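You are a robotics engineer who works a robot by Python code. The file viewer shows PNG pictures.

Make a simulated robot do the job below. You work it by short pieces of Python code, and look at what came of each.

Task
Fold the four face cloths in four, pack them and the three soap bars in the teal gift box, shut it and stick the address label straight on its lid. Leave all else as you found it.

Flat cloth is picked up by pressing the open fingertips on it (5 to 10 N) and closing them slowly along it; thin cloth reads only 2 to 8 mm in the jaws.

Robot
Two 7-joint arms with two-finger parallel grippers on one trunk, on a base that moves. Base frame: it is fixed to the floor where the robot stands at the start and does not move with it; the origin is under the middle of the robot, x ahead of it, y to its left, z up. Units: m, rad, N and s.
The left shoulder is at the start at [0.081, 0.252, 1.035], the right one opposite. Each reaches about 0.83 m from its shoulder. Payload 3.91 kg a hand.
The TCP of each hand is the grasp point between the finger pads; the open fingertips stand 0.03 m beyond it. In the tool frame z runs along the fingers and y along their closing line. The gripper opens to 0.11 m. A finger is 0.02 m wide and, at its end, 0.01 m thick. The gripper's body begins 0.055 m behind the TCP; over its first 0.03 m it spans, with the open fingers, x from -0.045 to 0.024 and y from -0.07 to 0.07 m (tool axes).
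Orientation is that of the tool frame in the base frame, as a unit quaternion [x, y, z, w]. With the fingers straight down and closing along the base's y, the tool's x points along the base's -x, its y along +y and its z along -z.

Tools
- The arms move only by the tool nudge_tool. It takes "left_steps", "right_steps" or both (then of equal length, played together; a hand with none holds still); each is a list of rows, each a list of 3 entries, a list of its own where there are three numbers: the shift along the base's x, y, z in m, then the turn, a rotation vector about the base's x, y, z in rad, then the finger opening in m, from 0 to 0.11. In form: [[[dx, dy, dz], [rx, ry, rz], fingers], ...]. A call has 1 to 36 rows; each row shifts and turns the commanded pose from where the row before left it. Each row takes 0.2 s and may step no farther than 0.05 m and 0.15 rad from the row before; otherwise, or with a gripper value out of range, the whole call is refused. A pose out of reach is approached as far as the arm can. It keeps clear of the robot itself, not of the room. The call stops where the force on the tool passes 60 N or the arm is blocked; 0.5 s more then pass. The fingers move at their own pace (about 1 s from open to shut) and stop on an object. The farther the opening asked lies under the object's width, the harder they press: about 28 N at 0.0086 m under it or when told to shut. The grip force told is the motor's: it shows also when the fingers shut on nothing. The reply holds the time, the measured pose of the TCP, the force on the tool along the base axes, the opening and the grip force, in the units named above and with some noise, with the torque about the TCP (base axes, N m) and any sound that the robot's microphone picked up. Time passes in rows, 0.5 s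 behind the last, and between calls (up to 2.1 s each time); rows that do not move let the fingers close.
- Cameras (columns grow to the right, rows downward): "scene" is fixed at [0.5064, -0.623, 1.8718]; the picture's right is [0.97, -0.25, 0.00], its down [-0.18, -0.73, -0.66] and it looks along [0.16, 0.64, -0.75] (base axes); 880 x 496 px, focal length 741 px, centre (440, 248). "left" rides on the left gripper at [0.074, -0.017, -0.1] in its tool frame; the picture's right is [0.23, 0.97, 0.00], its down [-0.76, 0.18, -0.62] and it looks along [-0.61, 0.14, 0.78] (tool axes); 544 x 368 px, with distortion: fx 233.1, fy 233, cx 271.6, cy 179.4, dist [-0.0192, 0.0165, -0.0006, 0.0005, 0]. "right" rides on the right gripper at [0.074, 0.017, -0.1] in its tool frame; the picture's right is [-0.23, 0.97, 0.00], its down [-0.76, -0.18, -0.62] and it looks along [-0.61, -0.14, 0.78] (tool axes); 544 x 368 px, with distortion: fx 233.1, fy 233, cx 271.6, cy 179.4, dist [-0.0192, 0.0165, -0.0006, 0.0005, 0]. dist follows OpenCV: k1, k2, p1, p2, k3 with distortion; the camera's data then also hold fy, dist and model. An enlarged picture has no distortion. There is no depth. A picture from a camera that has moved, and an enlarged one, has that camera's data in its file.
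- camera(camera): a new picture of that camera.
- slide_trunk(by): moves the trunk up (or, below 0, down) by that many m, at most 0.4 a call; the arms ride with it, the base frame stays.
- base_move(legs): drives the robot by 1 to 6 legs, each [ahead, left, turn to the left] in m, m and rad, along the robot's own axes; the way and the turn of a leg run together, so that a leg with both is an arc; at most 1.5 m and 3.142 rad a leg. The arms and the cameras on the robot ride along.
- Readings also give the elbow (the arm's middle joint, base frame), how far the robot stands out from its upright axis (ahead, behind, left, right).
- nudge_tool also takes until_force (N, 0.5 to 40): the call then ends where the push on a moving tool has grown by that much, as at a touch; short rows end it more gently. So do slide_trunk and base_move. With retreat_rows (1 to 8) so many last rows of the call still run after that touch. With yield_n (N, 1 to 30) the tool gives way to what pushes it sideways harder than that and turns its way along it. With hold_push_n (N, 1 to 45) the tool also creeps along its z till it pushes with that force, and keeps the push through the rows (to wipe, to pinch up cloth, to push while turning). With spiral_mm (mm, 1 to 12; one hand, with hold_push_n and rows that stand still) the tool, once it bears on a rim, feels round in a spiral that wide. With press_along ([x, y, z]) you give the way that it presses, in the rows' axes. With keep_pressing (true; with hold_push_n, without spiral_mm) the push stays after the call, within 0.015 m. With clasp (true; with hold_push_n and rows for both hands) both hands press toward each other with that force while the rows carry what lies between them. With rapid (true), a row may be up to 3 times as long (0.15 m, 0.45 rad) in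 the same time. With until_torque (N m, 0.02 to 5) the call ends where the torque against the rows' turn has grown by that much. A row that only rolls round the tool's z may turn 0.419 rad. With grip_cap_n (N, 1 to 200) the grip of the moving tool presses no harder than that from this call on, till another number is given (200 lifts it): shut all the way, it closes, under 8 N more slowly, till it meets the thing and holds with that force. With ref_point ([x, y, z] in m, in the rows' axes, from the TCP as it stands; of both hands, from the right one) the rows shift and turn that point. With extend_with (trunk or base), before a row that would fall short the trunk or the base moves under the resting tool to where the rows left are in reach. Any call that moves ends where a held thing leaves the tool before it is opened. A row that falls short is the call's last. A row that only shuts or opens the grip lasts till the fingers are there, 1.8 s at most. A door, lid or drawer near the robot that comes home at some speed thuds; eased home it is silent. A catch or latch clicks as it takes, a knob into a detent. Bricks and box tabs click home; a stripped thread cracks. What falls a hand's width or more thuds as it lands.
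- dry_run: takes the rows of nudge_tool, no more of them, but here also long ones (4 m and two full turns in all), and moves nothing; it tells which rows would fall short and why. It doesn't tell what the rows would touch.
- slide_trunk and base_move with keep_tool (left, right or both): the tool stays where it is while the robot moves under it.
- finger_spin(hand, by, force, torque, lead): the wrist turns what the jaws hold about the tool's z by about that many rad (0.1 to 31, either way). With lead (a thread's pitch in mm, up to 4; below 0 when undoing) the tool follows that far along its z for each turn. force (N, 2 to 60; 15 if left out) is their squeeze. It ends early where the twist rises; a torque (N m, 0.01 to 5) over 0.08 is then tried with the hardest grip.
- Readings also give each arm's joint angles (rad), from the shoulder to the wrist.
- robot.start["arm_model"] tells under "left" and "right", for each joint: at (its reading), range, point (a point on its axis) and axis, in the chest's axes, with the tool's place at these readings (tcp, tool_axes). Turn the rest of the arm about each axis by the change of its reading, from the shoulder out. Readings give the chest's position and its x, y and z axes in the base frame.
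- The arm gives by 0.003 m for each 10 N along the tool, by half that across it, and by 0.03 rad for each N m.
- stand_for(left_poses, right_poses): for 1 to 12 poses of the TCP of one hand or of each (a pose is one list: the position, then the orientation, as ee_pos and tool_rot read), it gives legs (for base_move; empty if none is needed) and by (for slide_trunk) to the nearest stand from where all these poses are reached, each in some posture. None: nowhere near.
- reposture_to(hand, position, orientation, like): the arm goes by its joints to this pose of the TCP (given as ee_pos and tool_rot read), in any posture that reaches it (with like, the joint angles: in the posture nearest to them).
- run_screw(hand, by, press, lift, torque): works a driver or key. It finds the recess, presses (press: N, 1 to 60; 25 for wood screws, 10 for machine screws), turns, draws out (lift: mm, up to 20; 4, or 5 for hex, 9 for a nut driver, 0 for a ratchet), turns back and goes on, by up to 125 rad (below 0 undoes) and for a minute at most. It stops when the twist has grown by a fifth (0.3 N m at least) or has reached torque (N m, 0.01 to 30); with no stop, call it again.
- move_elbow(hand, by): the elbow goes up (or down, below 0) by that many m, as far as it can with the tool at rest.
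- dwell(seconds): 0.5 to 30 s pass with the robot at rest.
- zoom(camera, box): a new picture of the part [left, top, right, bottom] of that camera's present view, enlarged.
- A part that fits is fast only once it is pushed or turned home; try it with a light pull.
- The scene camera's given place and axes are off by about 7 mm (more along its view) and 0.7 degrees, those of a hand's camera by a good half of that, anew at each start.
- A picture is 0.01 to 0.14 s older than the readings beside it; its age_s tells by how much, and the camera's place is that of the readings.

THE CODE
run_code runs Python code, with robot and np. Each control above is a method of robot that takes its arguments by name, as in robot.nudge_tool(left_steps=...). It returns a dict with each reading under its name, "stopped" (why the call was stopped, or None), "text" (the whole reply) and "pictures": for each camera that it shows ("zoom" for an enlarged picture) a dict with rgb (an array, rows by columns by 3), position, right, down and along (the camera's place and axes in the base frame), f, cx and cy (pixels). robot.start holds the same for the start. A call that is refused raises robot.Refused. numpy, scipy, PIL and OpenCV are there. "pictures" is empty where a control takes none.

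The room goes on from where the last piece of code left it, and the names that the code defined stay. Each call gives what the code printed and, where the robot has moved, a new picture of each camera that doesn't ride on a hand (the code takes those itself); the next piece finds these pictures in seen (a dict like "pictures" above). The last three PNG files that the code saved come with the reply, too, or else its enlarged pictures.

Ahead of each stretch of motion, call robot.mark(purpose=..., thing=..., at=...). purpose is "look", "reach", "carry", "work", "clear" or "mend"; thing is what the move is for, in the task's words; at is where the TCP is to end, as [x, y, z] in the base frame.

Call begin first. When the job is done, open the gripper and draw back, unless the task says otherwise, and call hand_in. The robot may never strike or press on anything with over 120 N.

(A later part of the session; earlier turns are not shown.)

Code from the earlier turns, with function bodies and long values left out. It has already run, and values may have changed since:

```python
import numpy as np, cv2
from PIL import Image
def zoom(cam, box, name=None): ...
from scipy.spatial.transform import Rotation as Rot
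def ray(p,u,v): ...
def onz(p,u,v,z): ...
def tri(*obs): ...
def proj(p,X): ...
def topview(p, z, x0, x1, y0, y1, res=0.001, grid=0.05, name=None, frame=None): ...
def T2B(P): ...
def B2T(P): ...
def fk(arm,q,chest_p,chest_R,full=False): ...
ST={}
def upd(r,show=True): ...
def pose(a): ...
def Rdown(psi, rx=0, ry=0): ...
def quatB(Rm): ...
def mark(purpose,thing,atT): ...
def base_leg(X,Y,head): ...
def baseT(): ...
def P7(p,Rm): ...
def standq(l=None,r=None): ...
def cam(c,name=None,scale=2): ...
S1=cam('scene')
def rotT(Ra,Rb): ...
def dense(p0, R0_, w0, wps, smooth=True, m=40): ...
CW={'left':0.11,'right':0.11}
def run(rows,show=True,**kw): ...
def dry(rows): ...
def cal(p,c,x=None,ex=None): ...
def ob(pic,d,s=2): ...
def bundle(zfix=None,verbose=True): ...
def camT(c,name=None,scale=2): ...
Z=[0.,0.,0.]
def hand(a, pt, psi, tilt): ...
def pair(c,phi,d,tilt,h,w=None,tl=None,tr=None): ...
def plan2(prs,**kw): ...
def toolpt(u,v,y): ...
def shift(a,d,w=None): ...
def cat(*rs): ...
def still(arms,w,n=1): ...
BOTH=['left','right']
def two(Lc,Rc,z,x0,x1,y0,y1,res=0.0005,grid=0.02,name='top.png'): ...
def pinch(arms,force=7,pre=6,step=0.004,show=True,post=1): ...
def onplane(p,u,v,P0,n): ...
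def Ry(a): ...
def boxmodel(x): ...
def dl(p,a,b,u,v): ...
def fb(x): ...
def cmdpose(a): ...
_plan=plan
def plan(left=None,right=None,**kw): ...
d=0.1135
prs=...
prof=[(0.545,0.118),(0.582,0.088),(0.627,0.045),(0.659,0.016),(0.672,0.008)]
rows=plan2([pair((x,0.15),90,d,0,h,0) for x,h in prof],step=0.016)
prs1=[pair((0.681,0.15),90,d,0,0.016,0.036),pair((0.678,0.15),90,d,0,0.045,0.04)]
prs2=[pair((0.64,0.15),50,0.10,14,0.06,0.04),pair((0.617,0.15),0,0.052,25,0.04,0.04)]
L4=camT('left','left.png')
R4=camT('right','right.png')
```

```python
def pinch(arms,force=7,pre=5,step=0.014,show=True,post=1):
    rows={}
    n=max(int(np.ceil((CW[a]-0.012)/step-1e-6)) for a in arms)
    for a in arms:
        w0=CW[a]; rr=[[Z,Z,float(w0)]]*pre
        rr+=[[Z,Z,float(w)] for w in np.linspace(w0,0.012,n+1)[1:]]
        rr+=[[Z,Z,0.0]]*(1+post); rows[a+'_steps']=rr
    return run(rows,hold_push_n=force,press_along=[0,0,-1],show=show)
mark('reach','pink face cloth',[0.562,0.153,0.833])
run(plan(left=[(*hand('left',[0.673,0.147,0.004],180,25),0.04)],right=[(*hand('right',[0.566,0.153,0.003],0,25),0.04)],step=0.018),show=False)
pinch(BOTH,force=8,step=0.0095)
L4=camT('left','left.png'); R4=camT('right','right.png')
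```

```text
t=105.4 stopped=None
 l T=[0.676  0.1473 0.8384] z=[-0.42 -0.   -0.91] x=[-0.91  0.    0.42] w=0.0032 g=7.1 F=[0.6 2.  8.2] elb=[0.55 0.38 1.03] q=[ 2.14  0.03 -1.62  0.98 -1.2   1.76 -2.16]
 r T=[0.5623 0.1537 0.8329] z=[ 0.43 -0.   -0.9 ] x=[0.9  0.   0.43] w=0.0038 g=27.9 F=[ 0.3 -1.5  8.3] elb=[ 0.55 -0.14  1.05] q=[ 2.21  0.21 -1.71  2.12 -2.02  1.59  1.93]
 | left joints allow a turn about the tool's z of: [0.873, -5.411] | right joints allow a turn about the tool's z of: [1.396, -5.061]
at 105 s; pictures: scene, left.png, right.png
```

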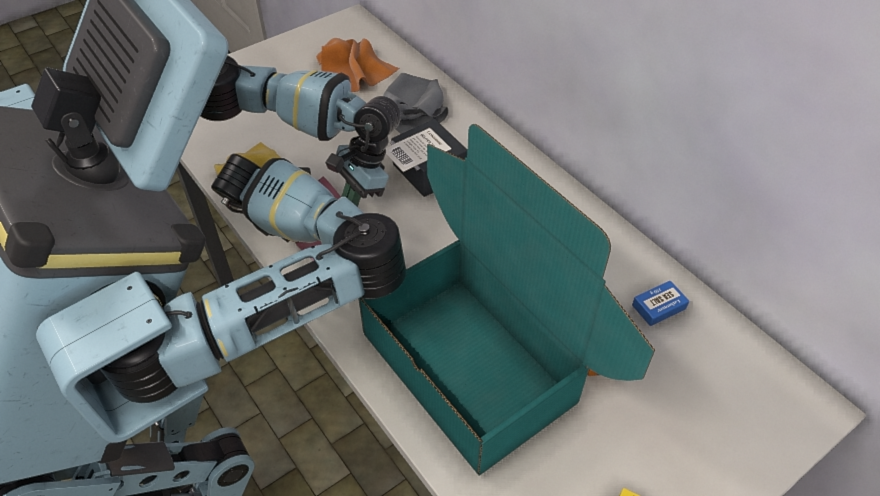

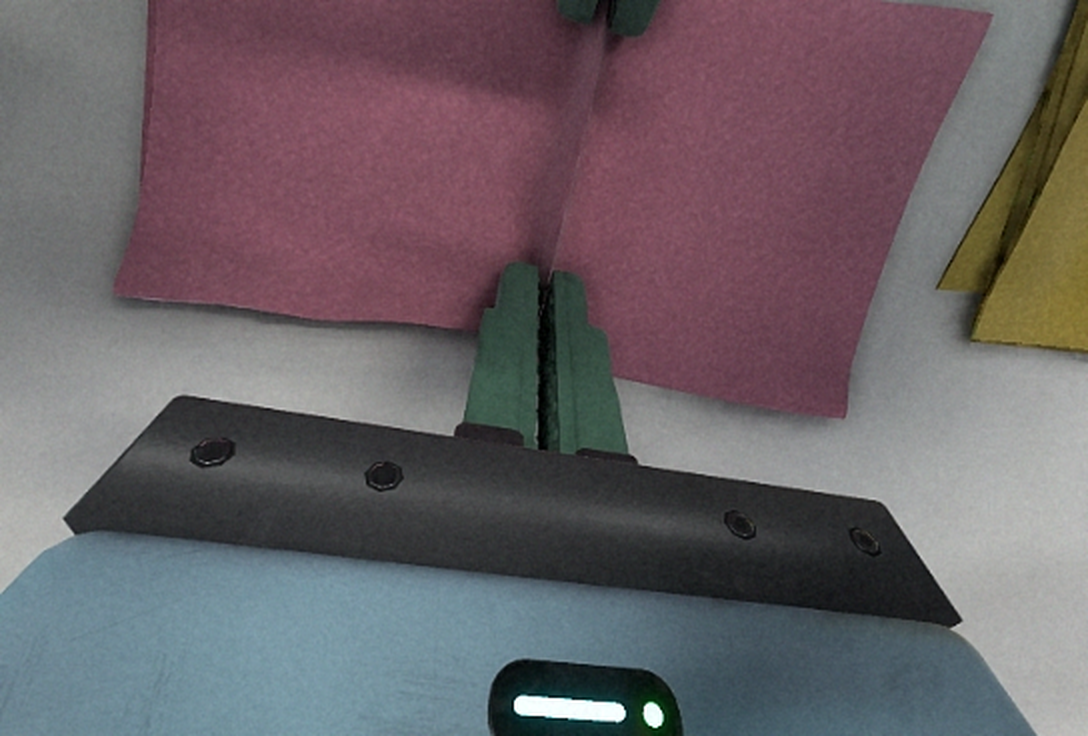

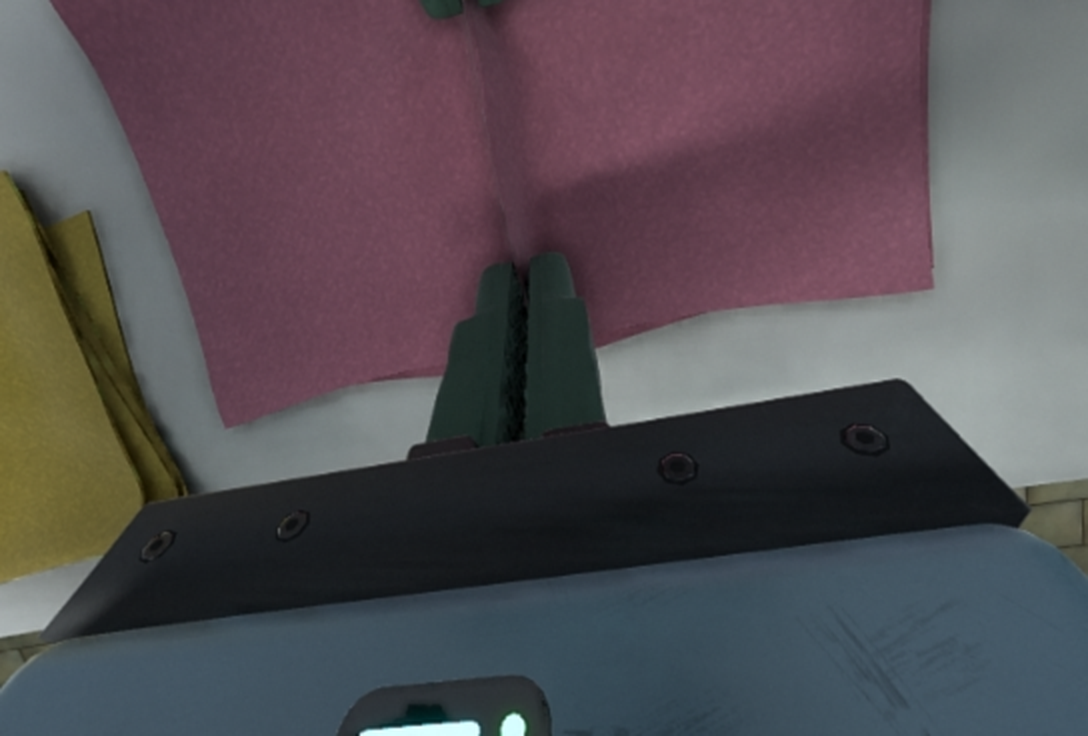

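```python
mark('work','pink face cloth',[0.68,0.12,0.965])
prs=[pair((0.6195,0.150),-3,0.0528,25,0.014,0),pair((0.622,0.150),-2,0.052,25,0.08,0),pair((0.635,0.157),15,0.051,25,0.135,0),pair((0.66,0.165),52,0.0495,25,0.143,0),pair((0.68,0.175),90,0.0485,25,0.135,0)]
rows=plan2(prs,step=0.02,rstep=0.12); dry(rows)
run(rows)
L4=camT('left','left.png'); R4=camT('right','right.png'); z=zoom('scene',[240,80,470,270],'z1.png')
```

```text
DRY 20 rows: every row is in reach
t=109.8 stopped=None
 l T=[0.6813 0.2278 0.973 ] z=[ 0.   -0.43 -0.9 ] x=[ 0.   -0.9   0.43] w=0.0024 g=4.5 F=[ 0.8 -0.7 -0.6] elb=[0.5  0.56 1.12] q=[ 2.46  0.58 -1.67  1.63 -1.09  1.25 -0.55]
 r T=[0.6799 0.1221 0.9671] z=[ 0.    0.42 -0.91] x=[-0.    0.91  0.42] w=0.0038 g=28.1 F=[-0.   0.2  0. ] elb=[ 0.54 -0.22  1.05] q=[ 2.19  0.43 -1.3   1.59 -1.37  1.46 -0.39]
 | left joints allow a turn about the tool's z of: [2.443, -4.014] | right joints allow a turn about the tool's z of: [3.491, -2.618]
at 111 s; pictures: scene, left.png, right.png, z1.png
```

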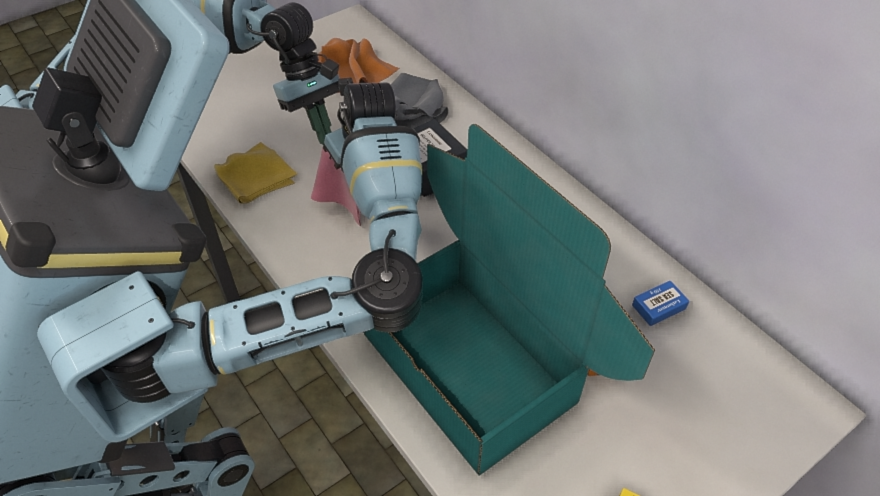

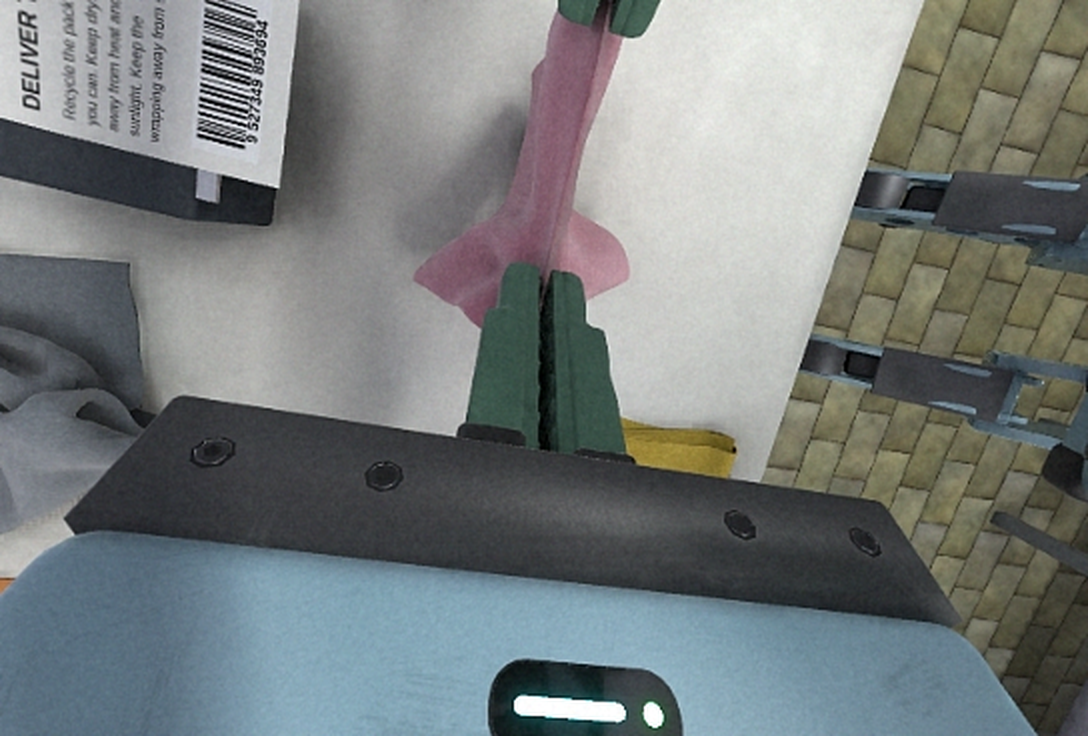

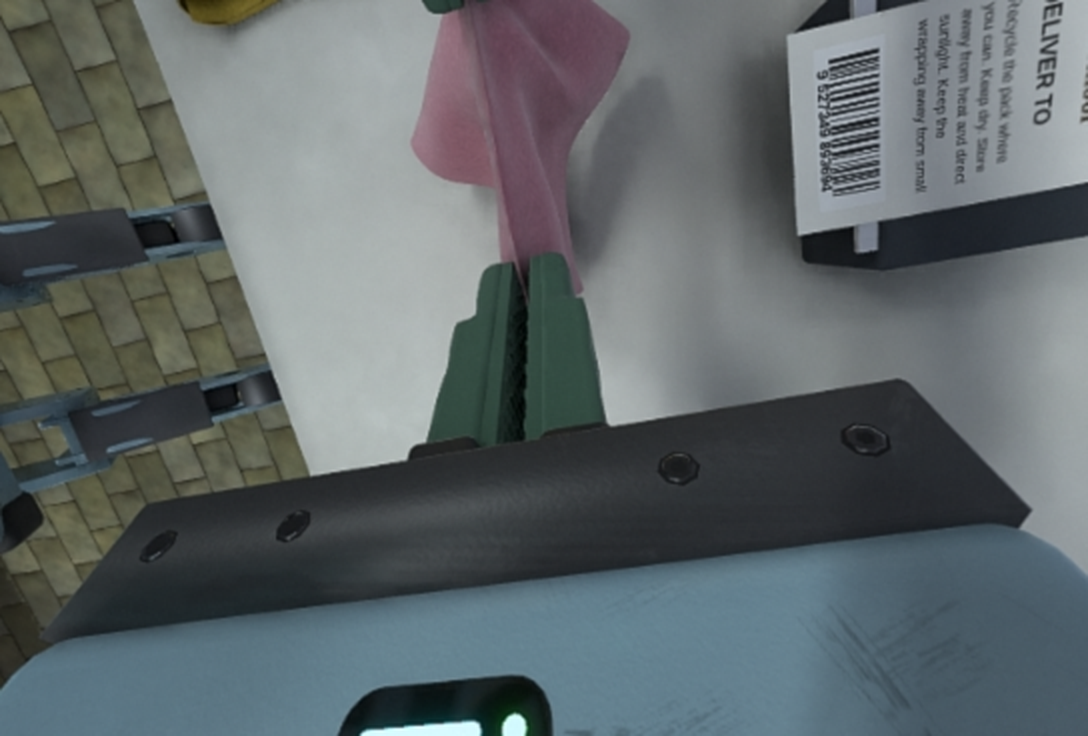

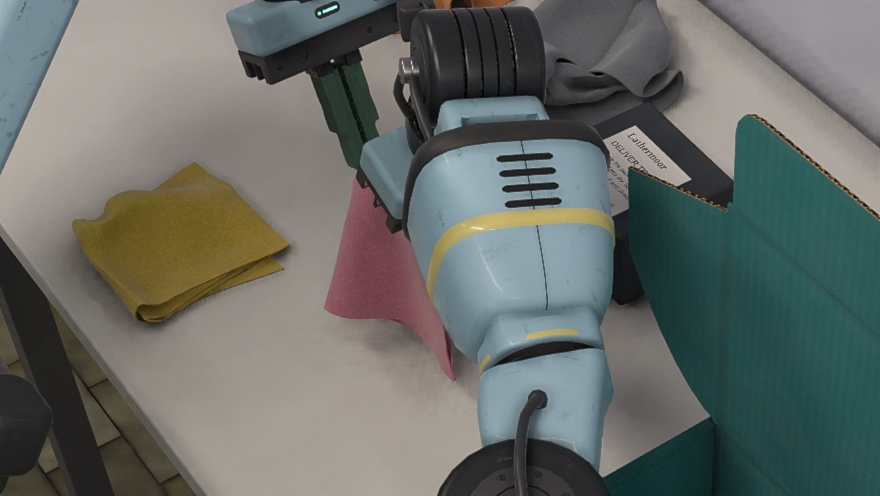

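```python
LAB_L,LAB_R=L4,R4
mark('work','pink face cloth',[0.522,0.123,0.845])
prof=[(0.672,0.113),(0.632,0.10),(0.587,0.066),(0.545,0.027),(0.522,0.013)]
run(plan2([pair((x,0.175),90,0.0485,25,h,0) for x,h in prof],step=0.016))
L4=camT('left'); R4=camT('right'); two(L4,R4,0.81,0.46,0.72,0.05,0.31,res=0.0004)
```

```text
t=114.0 stopped=None
 l T=[0.5217 0.2273 0.8507] z=[ 0.   -0.42 -0.91] x=[-0.   -0.91  0.42] w=0.0024 g=4.6 F=[ 0.6 -0.4 -0.2] elb=[0.48 0.61 1.09] q=[ 2.39  0.75 -1.86  2.31 -1.52  0.92 -0.06]
 r T=[0.521  0.1228 0.8454] z=[-0.    0.43 -0.9 ] x=[-0.    0.9   0.43] w=0.0038 g=28.3 F=[-0.4 -0.5  0.1] elb=[ 0.51 -0.27  0.99] q=[ 1.98  0.6  -1.45  2.24 -1.7   1.24  0.07]
 | left joints allow a turn about the tool's z of: [2.967, -3.316] | right joints allow a turn about the tool's z of: [2.967, -2.967]
at 114 s; pictures: scene, top.png
```

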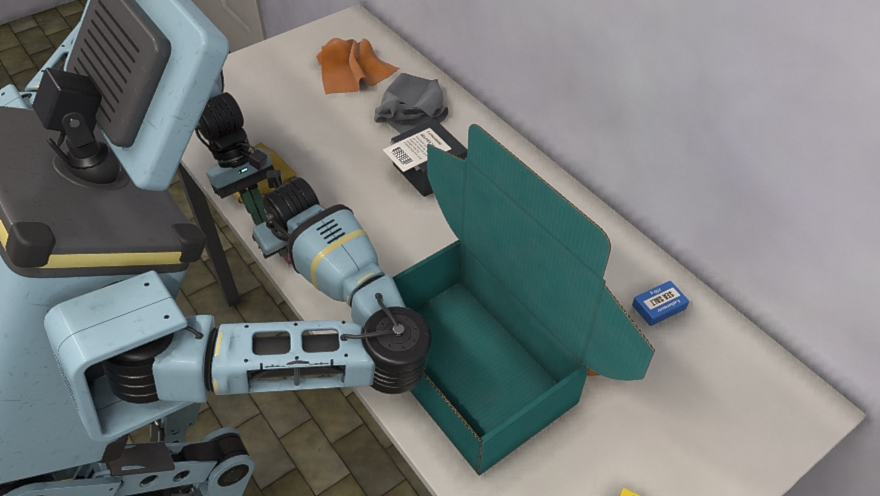

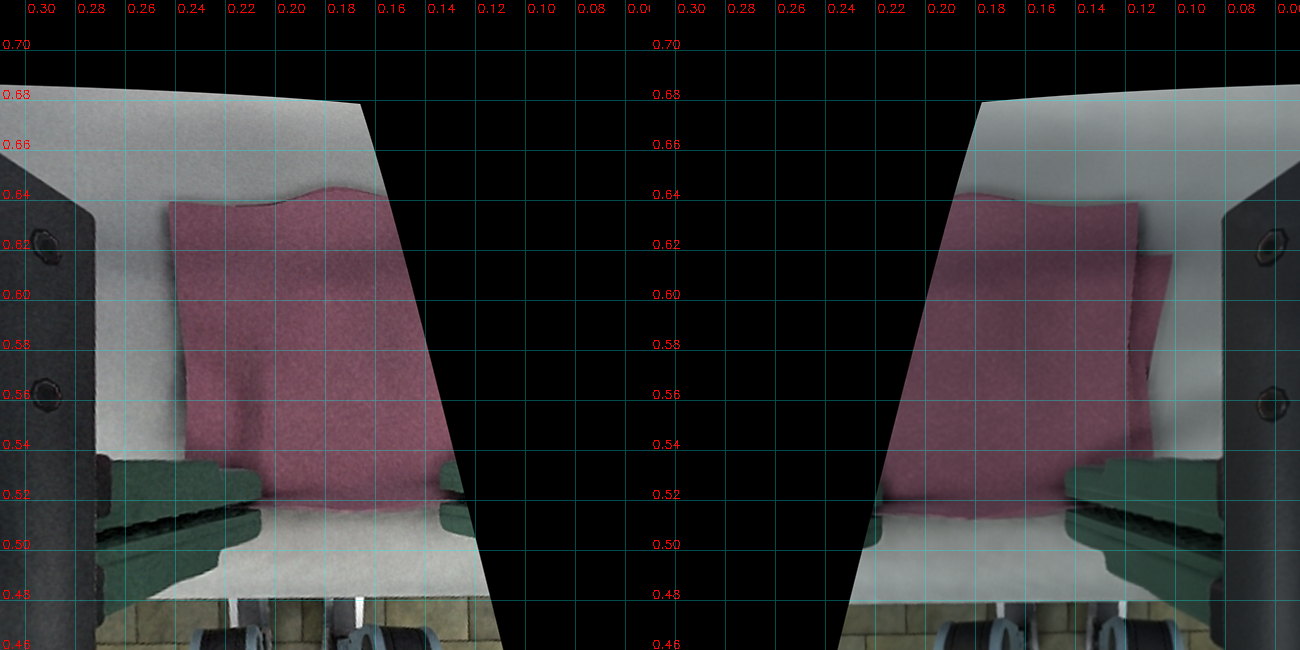

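```python
Rprev=R4
mark('clear','pink face cloth',[0.58,0.14,0.94])
run(still(BOTH,0.016),show=False)
prs=[pair((0.514,0.175),90,0.05,25,0.022,0.036),pair((0.517,0.175),90,0.054,25,0.05,0.04),pair((0.58,0.21),90,0.075,18,0.12,0.04)]
run(plan2(prs,step=0.025))
L4=camT('left','left.png'); R4=camT('right','right.png')
z=zoom('scene',[200,130,400,280],'z1.png')
```

```text
t=121.0 stopped=None
 l T=[0.5795 0.2849 0.9586] z=[-0.   -0.31 -0.95] x=[ 0.   -0.95  0.31] w=0.0394 g=0.0 F=[ 0.3 -0.1 -0.4] elb=[0.45 0.62 1.13] q=[ 2.57  0.82 -1.72  2.08 -1.15  1.28 -0.35]
 r T=[0.5802 0.1357 0.9537] z=[-0.    0.3  -0.95] x=[0.   0.95 0.3 ] w=0.0397 g=0.0 F=[-0.4 -0.4 -0.1] elb=[ 0.54 -0.22  1.06] q=[ 2.23  0.44 -1.34  1.93 -1.4   1.48 -0.05]
 | left joints allow a turn about the tool's z of: [2.618, -3.491] | right joints allow a turn about the tool's z of: [3.142, -2.967]
at 121 s; pictures: scene, left.png, right.png, z1.png
```

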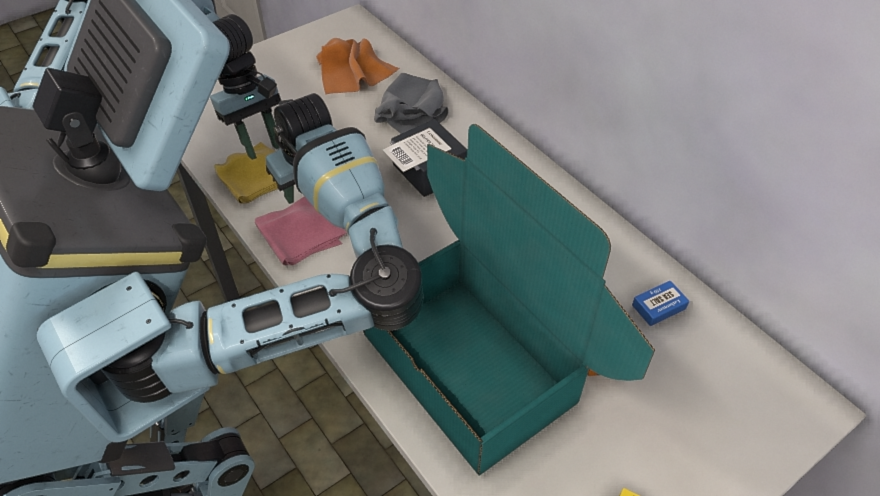

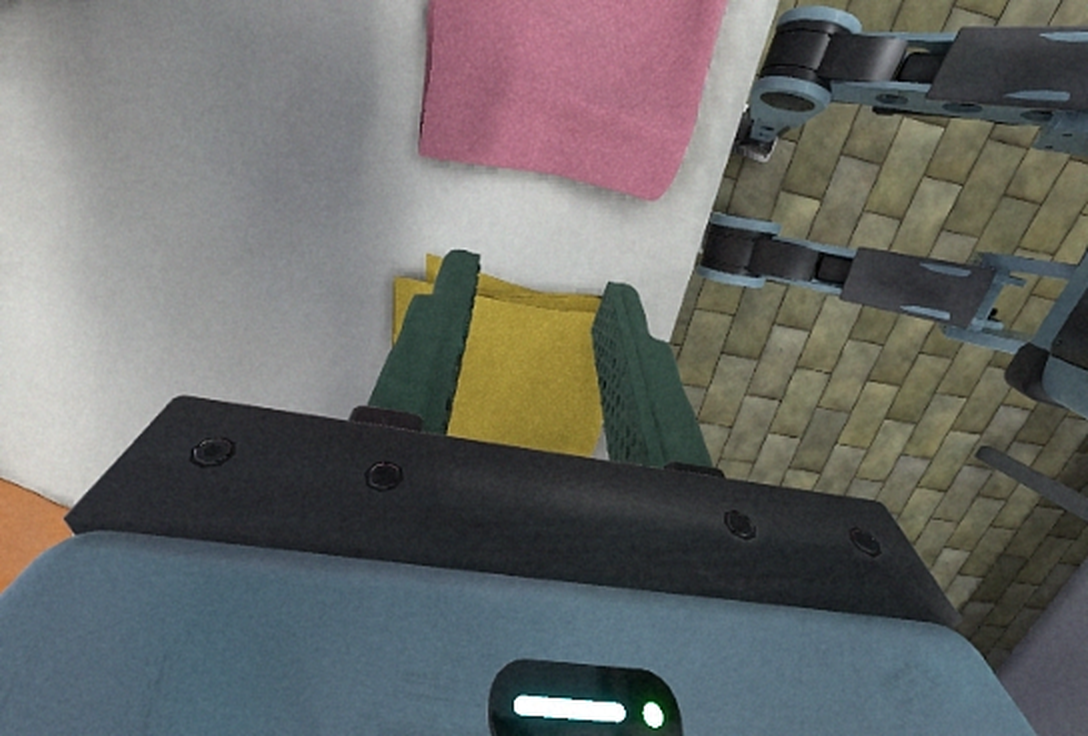

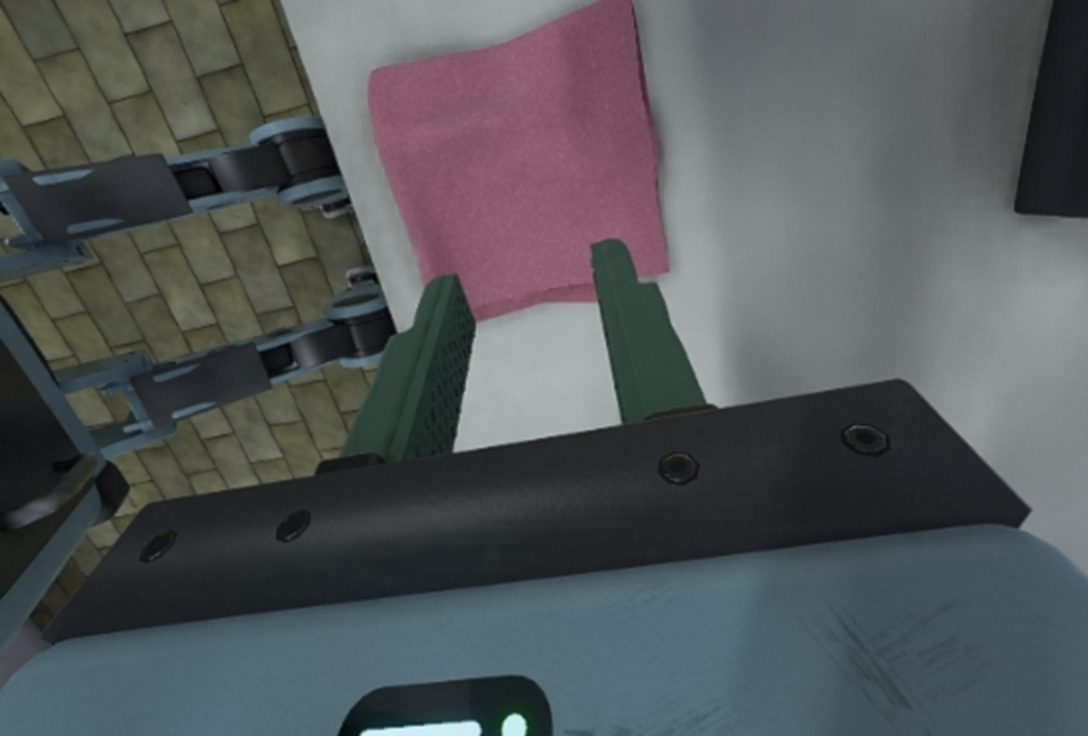

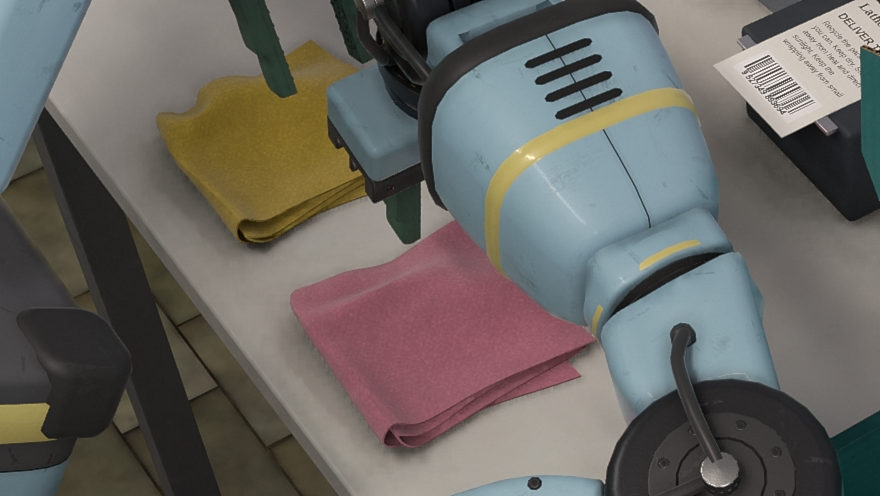

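```python
zc=cal(z,'scene')
def tp(P): return proj(Rprev,P)[0]
print('top',tri((zc,594,339),(Rprev,*tp([0.639,0.115,0.81])),(R4,669/2,271/2)))
print('bot',tri((zc,582,376),(Rprev,*tp([0.618,0.1015,0.81]))))
print('top left',tri((L4,419/2,155/2),(LAB_L,0,0))[0] if False else '')
zo=cal(zoom('scene',[300,25,415,100],'z1.png'),'scene')
for n,(u,v) in dict(A=(231,459),B=(720,285),archL=(440,438),archR=(535,404),C=(189,266)).items(): print(n,onz(zo,u,v,0.803))
zg=cal(zoom('scene',[360,65,470,135],'z2.png'),'scene')
a=zoom('scene',[255,190,350,270],'z3.png')
```

```text
top (array([0.6436, 0.1133, 0.8041]), [0.002, 0.001, 0.0014])
bot (array([0.6261, 0.098 , 0.7973]), [0.0016, 0.0016])
top left 
A [0.8316 0.5076 0.803 ]
B [1.026  0.4902 0.803 ]
archL [0.8968 0.4745 0.803 ]
archR [0.9341 0.4711 0.803 ]
C [0.8765 0.6137 0.803 ]
at 121 s; pictures: z1.png, z2.png, z3.png
```

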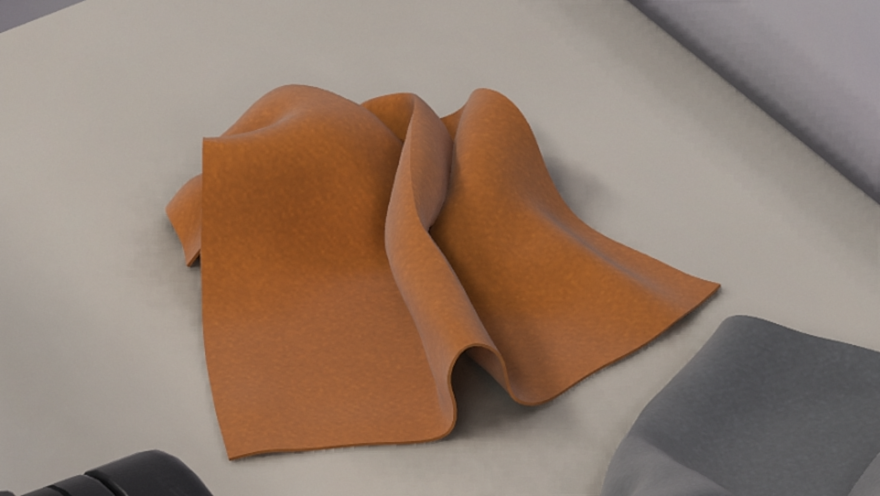

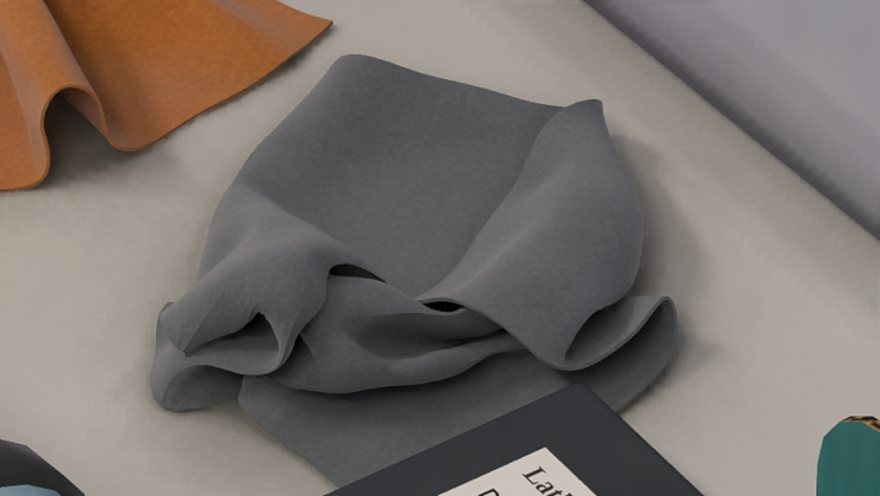

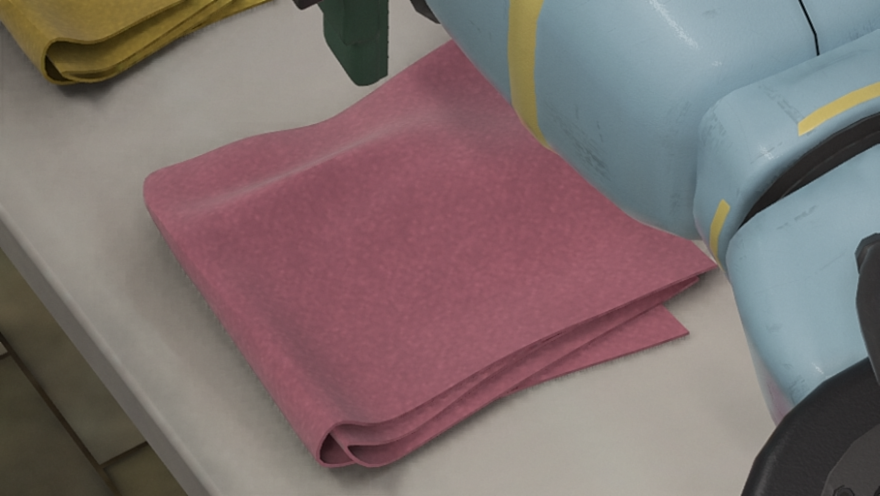

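```python
def inrobot(p,bx,by,hd):
    Rb=Rot.from_euler('z',hd,degrees=True).as_matrix(); q=dict(p)
    q['position']=Rb.T@(p['position']-[bx,by,0])
    for k in('right','down','along'): q[k]=Rb.T@p[k]
    return q
Sn=camT('scene')
a=inrobot(cal(S1,'scene'),0.1791,0.3238,0.25); b=inrobot(Sn,0.1447,0.145,0.31); c=inrobot(R4,0.1447,0.145,0.31); d_=inrobot(L4,0.1447,0.145,0.31)
print('right knee hub',tri((a,213,402),(b,233,472)))
print('chest corner',tri((a,176,170),(b,203,245)))
print('left knee hub (inner)',tri((a,173,328),(c,302/2,192/2)))
print('right knee (inner hub)',tri((d_,786/2,100/2),(a,213,402)))
print('handle',tri((c,120/2,490/2),(d_,1015/2,370/2)))
zoom('scene',[0,250,330,496],'z1.png'); 
Image.fromarray(cal(S1,'scene')['rgb'][230:496,0:330]).resize((1320,1064),Image.LANCZOS).save('z2.png')
```

```text
right knee hub (array([ 0.1201, -0.1179,  0.3724]), [0.0014, 0.0014])
chest corner (array([ 0.2257, -0.1055,  1.0239]), [0.0005, 0.0005])
left knee hub (inner) (array([0.1172, 0.078 , 0.4476]), [0.0139, 0.0139])
right knee (inner hub) (array([ 0.1078, -0.1016,  0.3649]), [0.0174, 0.0174])
handle (array([0.5991, 0.0797, 1.1801]), [0.0067, 0.0067])
at 121 s; pictures: z1.png, z2.png
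```

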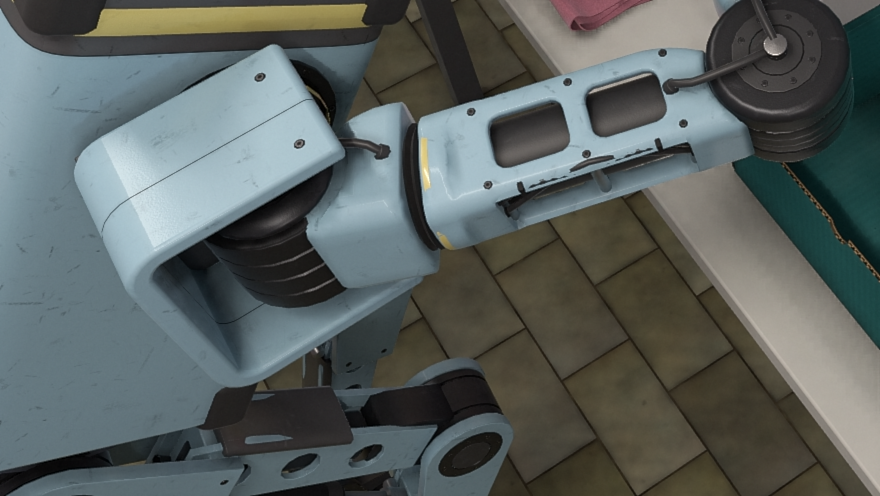

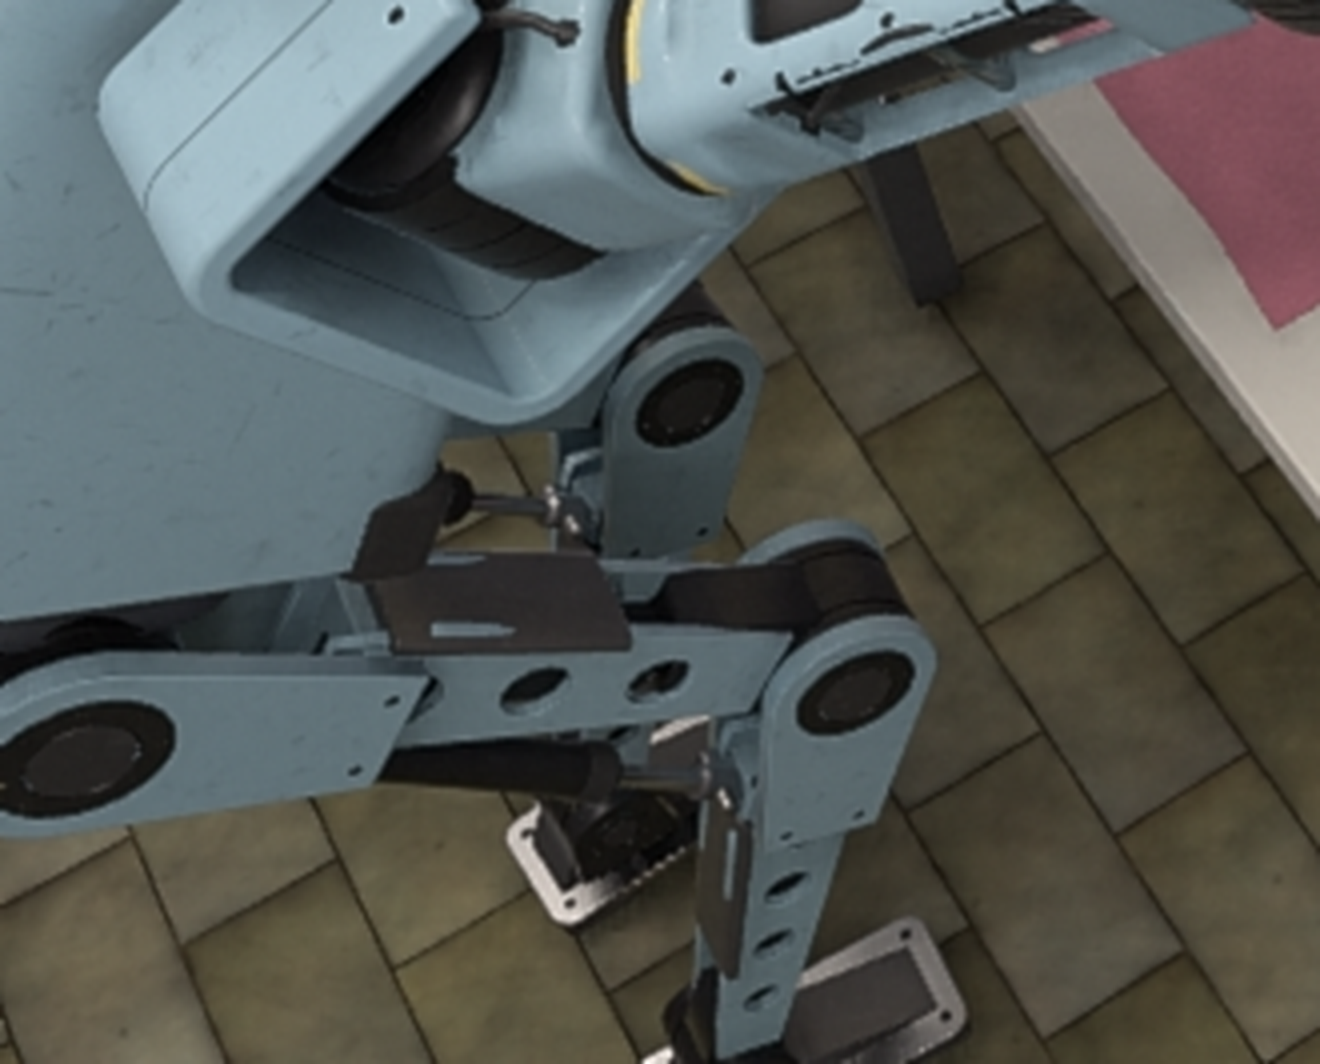

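```python
l=base_leg(0.33,0.47,0); print(l)
mark('reach','orange face cloth',[0.765,0.46,0.954])
upd(robot.base_move(legs=[[0.04,0.19,0.0],[l[0]-0.04,l[1]-0.19,l[2]]])); print(baseT())
L4=camT('left','left.png'); R4=camT('right','right.png')
```

```text
[0.18622862984942484, 0.3249433955969794, -0.005447813628598197]
t=125.0 stopped=None
 l T=[0.7659 0.6094 0.9584] z=[-0.   -0.31 -0.95] x=[-0.   -0.95  0.31] w=0.0394 g=0.0 F=[ 0.4 -0.2 -0.5] elb=[0.64 0.95 1.13] q=[ 2.57  0.82 -1.72  2.08 -1.15  1.28 -0.35]
 r T=[0.7659 0.4601 0.9532] z=[-0.    0.3  -0.95] x=[0.   0.95 0.3 ] w=0.0397 g=0.0 F=[ 0.2 -0.1  0.1] elb=[0.72 0.11 1.06] q=[ 2.23  0.44 -1.34  1.94 -1.4   1.48 -0.05]
(array([0.324 , 0.4749]), np.float64(0.02565783092711538))
at 125 s; pictures: scene, left.png, right.png
```

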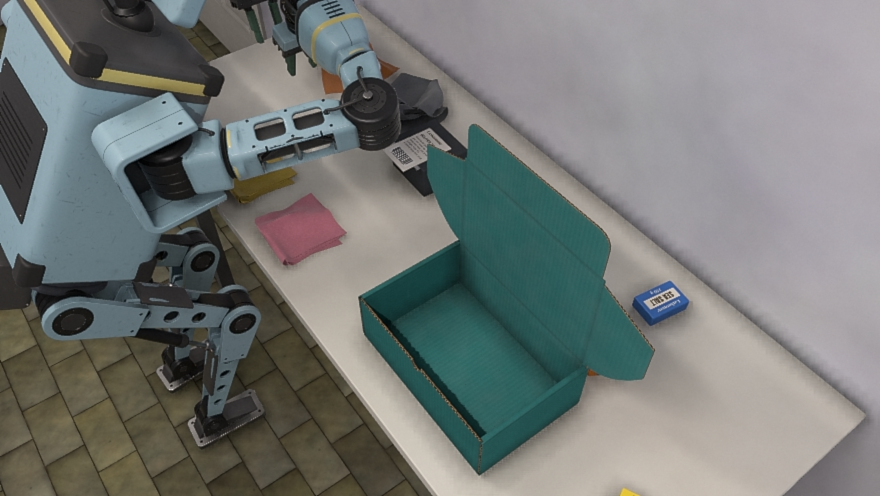

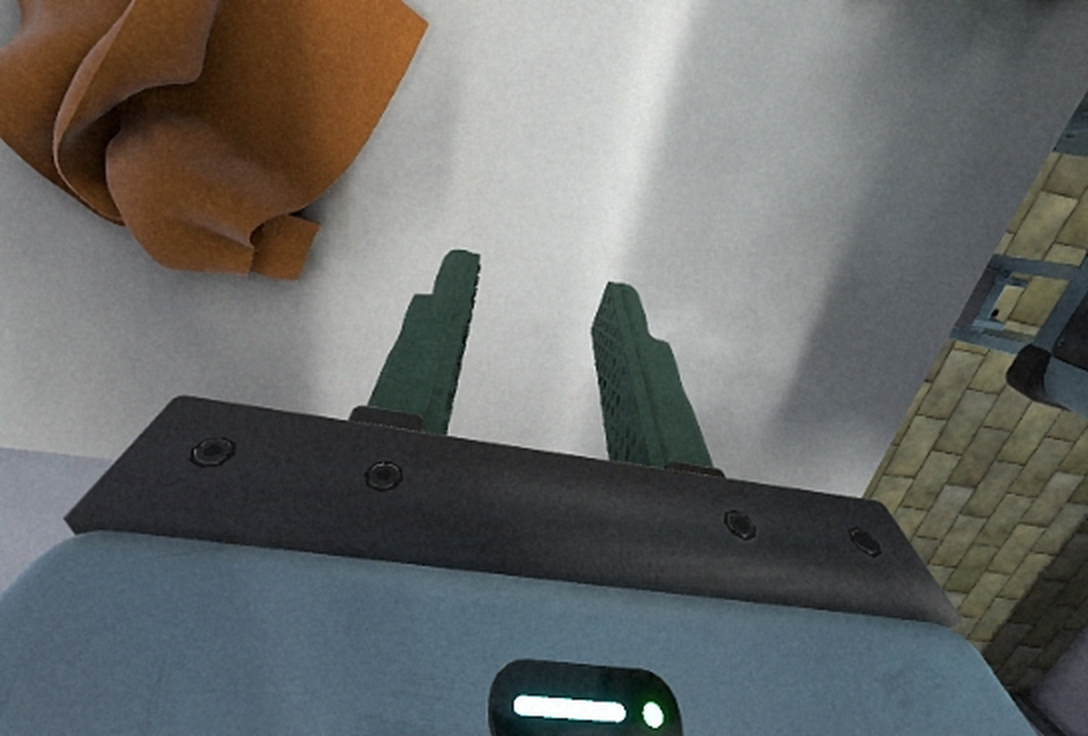

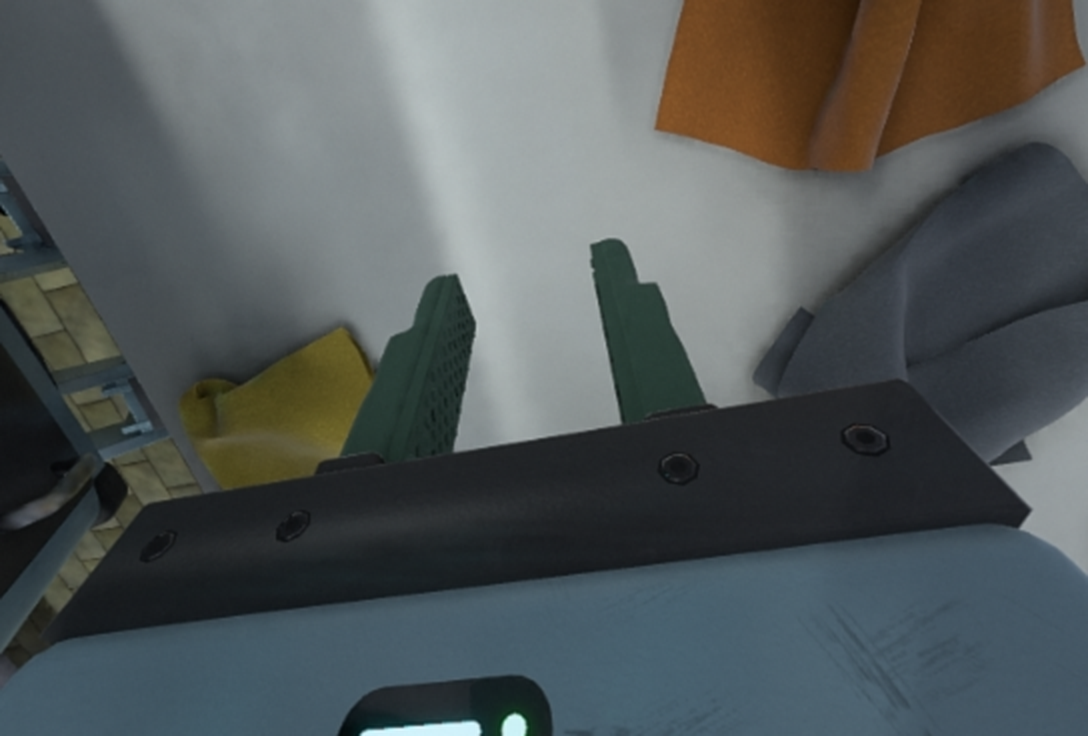

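```python
import itertools
def boxpts(lo,hi,n=4): 
    g=[np.linspace(a,b,n) for a,b in zip(lo,hi)]; return np.array(list(itertools.product(*g)))
def handpts(a,w=0.04):
    s=-1 if a=='left' else 1
    cam_=boxpts([-0.017,-0.016,-0.026],[0.017,0.016,0.0],3)   # right, down, along
    M=np.array([[-0.23*s,0.97,0],[-0.76,-0.18*s,-0.62],[-0.61,-0.14*s,0.78]])
    cam_=cam_@M+[0.074,0.017*s,-0.1]
    P=[cam_,boxpts([-0.025,-0.07,-0.115],[0.025,0.07,-0.055],5),boxpts([-0.047,-0.03,-0.115],[-0.025,0.03,-0.06],3),boxpts([-0.04,-0.04,-0.15],[0.04,0.04,-0.115],3),boxpts([-0.048,-0.048,-0.235],[0.048,0.048,-0.15],4)]
    for sg in(-1,1): P.append(boxpts([-0.01,sg*w/2,-0.055],[0.01,sg*(w/2+0.013),0.03],3))
    return np.vstack(P)
from scipy.spatial import cKDTree
def hgap(l,r,w=0.04):
    A=l[0]+handpts('left',w)@l[1].T; B=r[0]+handpts('right',w)@r[1].T
    return cKDTree(A).query(B)[0].min()
def pathgap():
    tr=_plan.tr if hasattr(_plan,'tr') else plan.tr
    n=len(next(iter(tr.values()))[0]); g=[]
    for i in range(n):
        l=(tr['left'][0][i],tr['left'][1][i]) if 'left' in tr else pose('left'); r=(tr['right'][0][i],tr['right'][1][i]) if 'right' in tr else pose('right')
        g.append(hgap(l,r))
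    return np.round(min(g),3)
print(hgap(*[x[:2] for x in pair((0.6,0),90,0.0485,25,0)]))
for tl,tr_ in((0,30),(-8,35)):
    l=hand('left',[1.0,0.508,0.0],190,tl); r=hand('right',[0.858,0.520,0.0],-25,tr_); print(tl,tr_,hgap(l,r))
    l1=hand('left',[1.0,0.508,0.06],190,tl); r1=hand('right',[0.858,0.520,0.06],-25,tr_)
    rows=plan(left=[(*hand('left',[0.92,0.60,0.12],225,0),0.03),(*l1,0.03),(*l,0.03)],right=[(*hand('right',[0.79,0.48,0.11],30,25),0.03),(*r1,0.03),(*r,0.03)]); dry(rows); print(pathgap())
```

```text
0.007778793289087606
0 30 0.02858490543474496
DRY 18 rows: every row is in reach
0.018
-8 35 0.039747808311733974
DRY 19 rows: every row is in reach
0.018
at 125 s; pictures: scene
```

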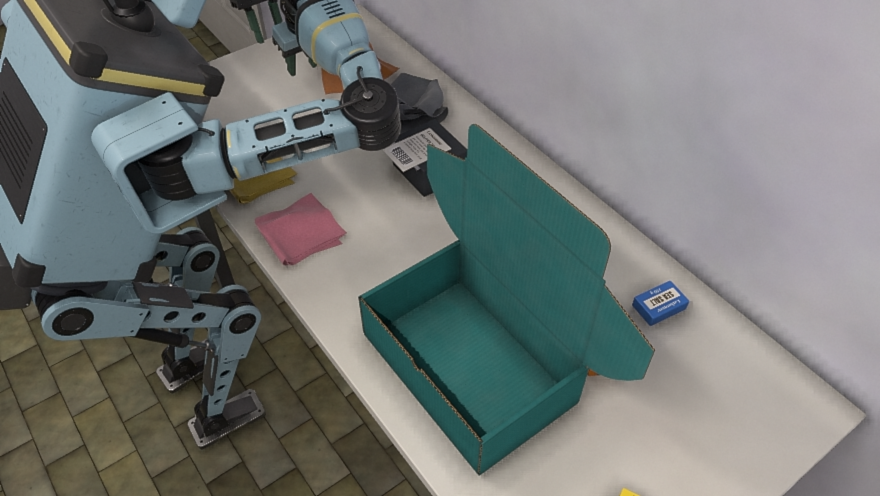

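```python
l1=hand('left',[1.0,0.508,0.06],190,0); r1=hand('right',[0.858,0.520,0.06],-25,30)
rows=plan(left=[(*hand('left',[0.92,0.60,0.12],225,3),0.03),(*l1,0.03)],right=[(*hand('right',[0.79,0.48,0.11],30,25),0.03),(*r1,0.03)])
mark('reach','orange face cloth',l1[0])
run(rows)
L4=camT('left','left.png'); R4=camT('right','right.png')
two(L4,R4,0.804,0.78,1.10,0.34,0.68)
```

```text
t=128.9 stopped=None
 l T=[0.9997 0.5074 0.896 ] z=[-0.  0. -1.] x=[-0.98 -0.18  0.  ] w=0.0305 g=0.1 F=[-0.1  0.1 -0.5] elb=[0.73 0.66 1.07] q=[ 2.28 -0.11 -1.72  0.52 -1.37  1.6  -2.35]
 r T=[0.8523 0.5223 0.8919] z=[ 0.45 -0.21 -0.86] x=[ 0.79 -0.36  0.5 ] w=0.0292 g=0.0 F=[ 0.1 -0.6 -0.1] elb=[0.74 0.26 1.07] q=[ 2.26 -0.01 -1.62  1.57 -1.95  1.74  1.98]
 | left joints allow a turn about the tool's z of: [0.524, -5.411] | right joints allow a turn about the tool's z of: [1.047, -0.349]
at 129 s; pictures: scene, left.png, right.png, top.png
```

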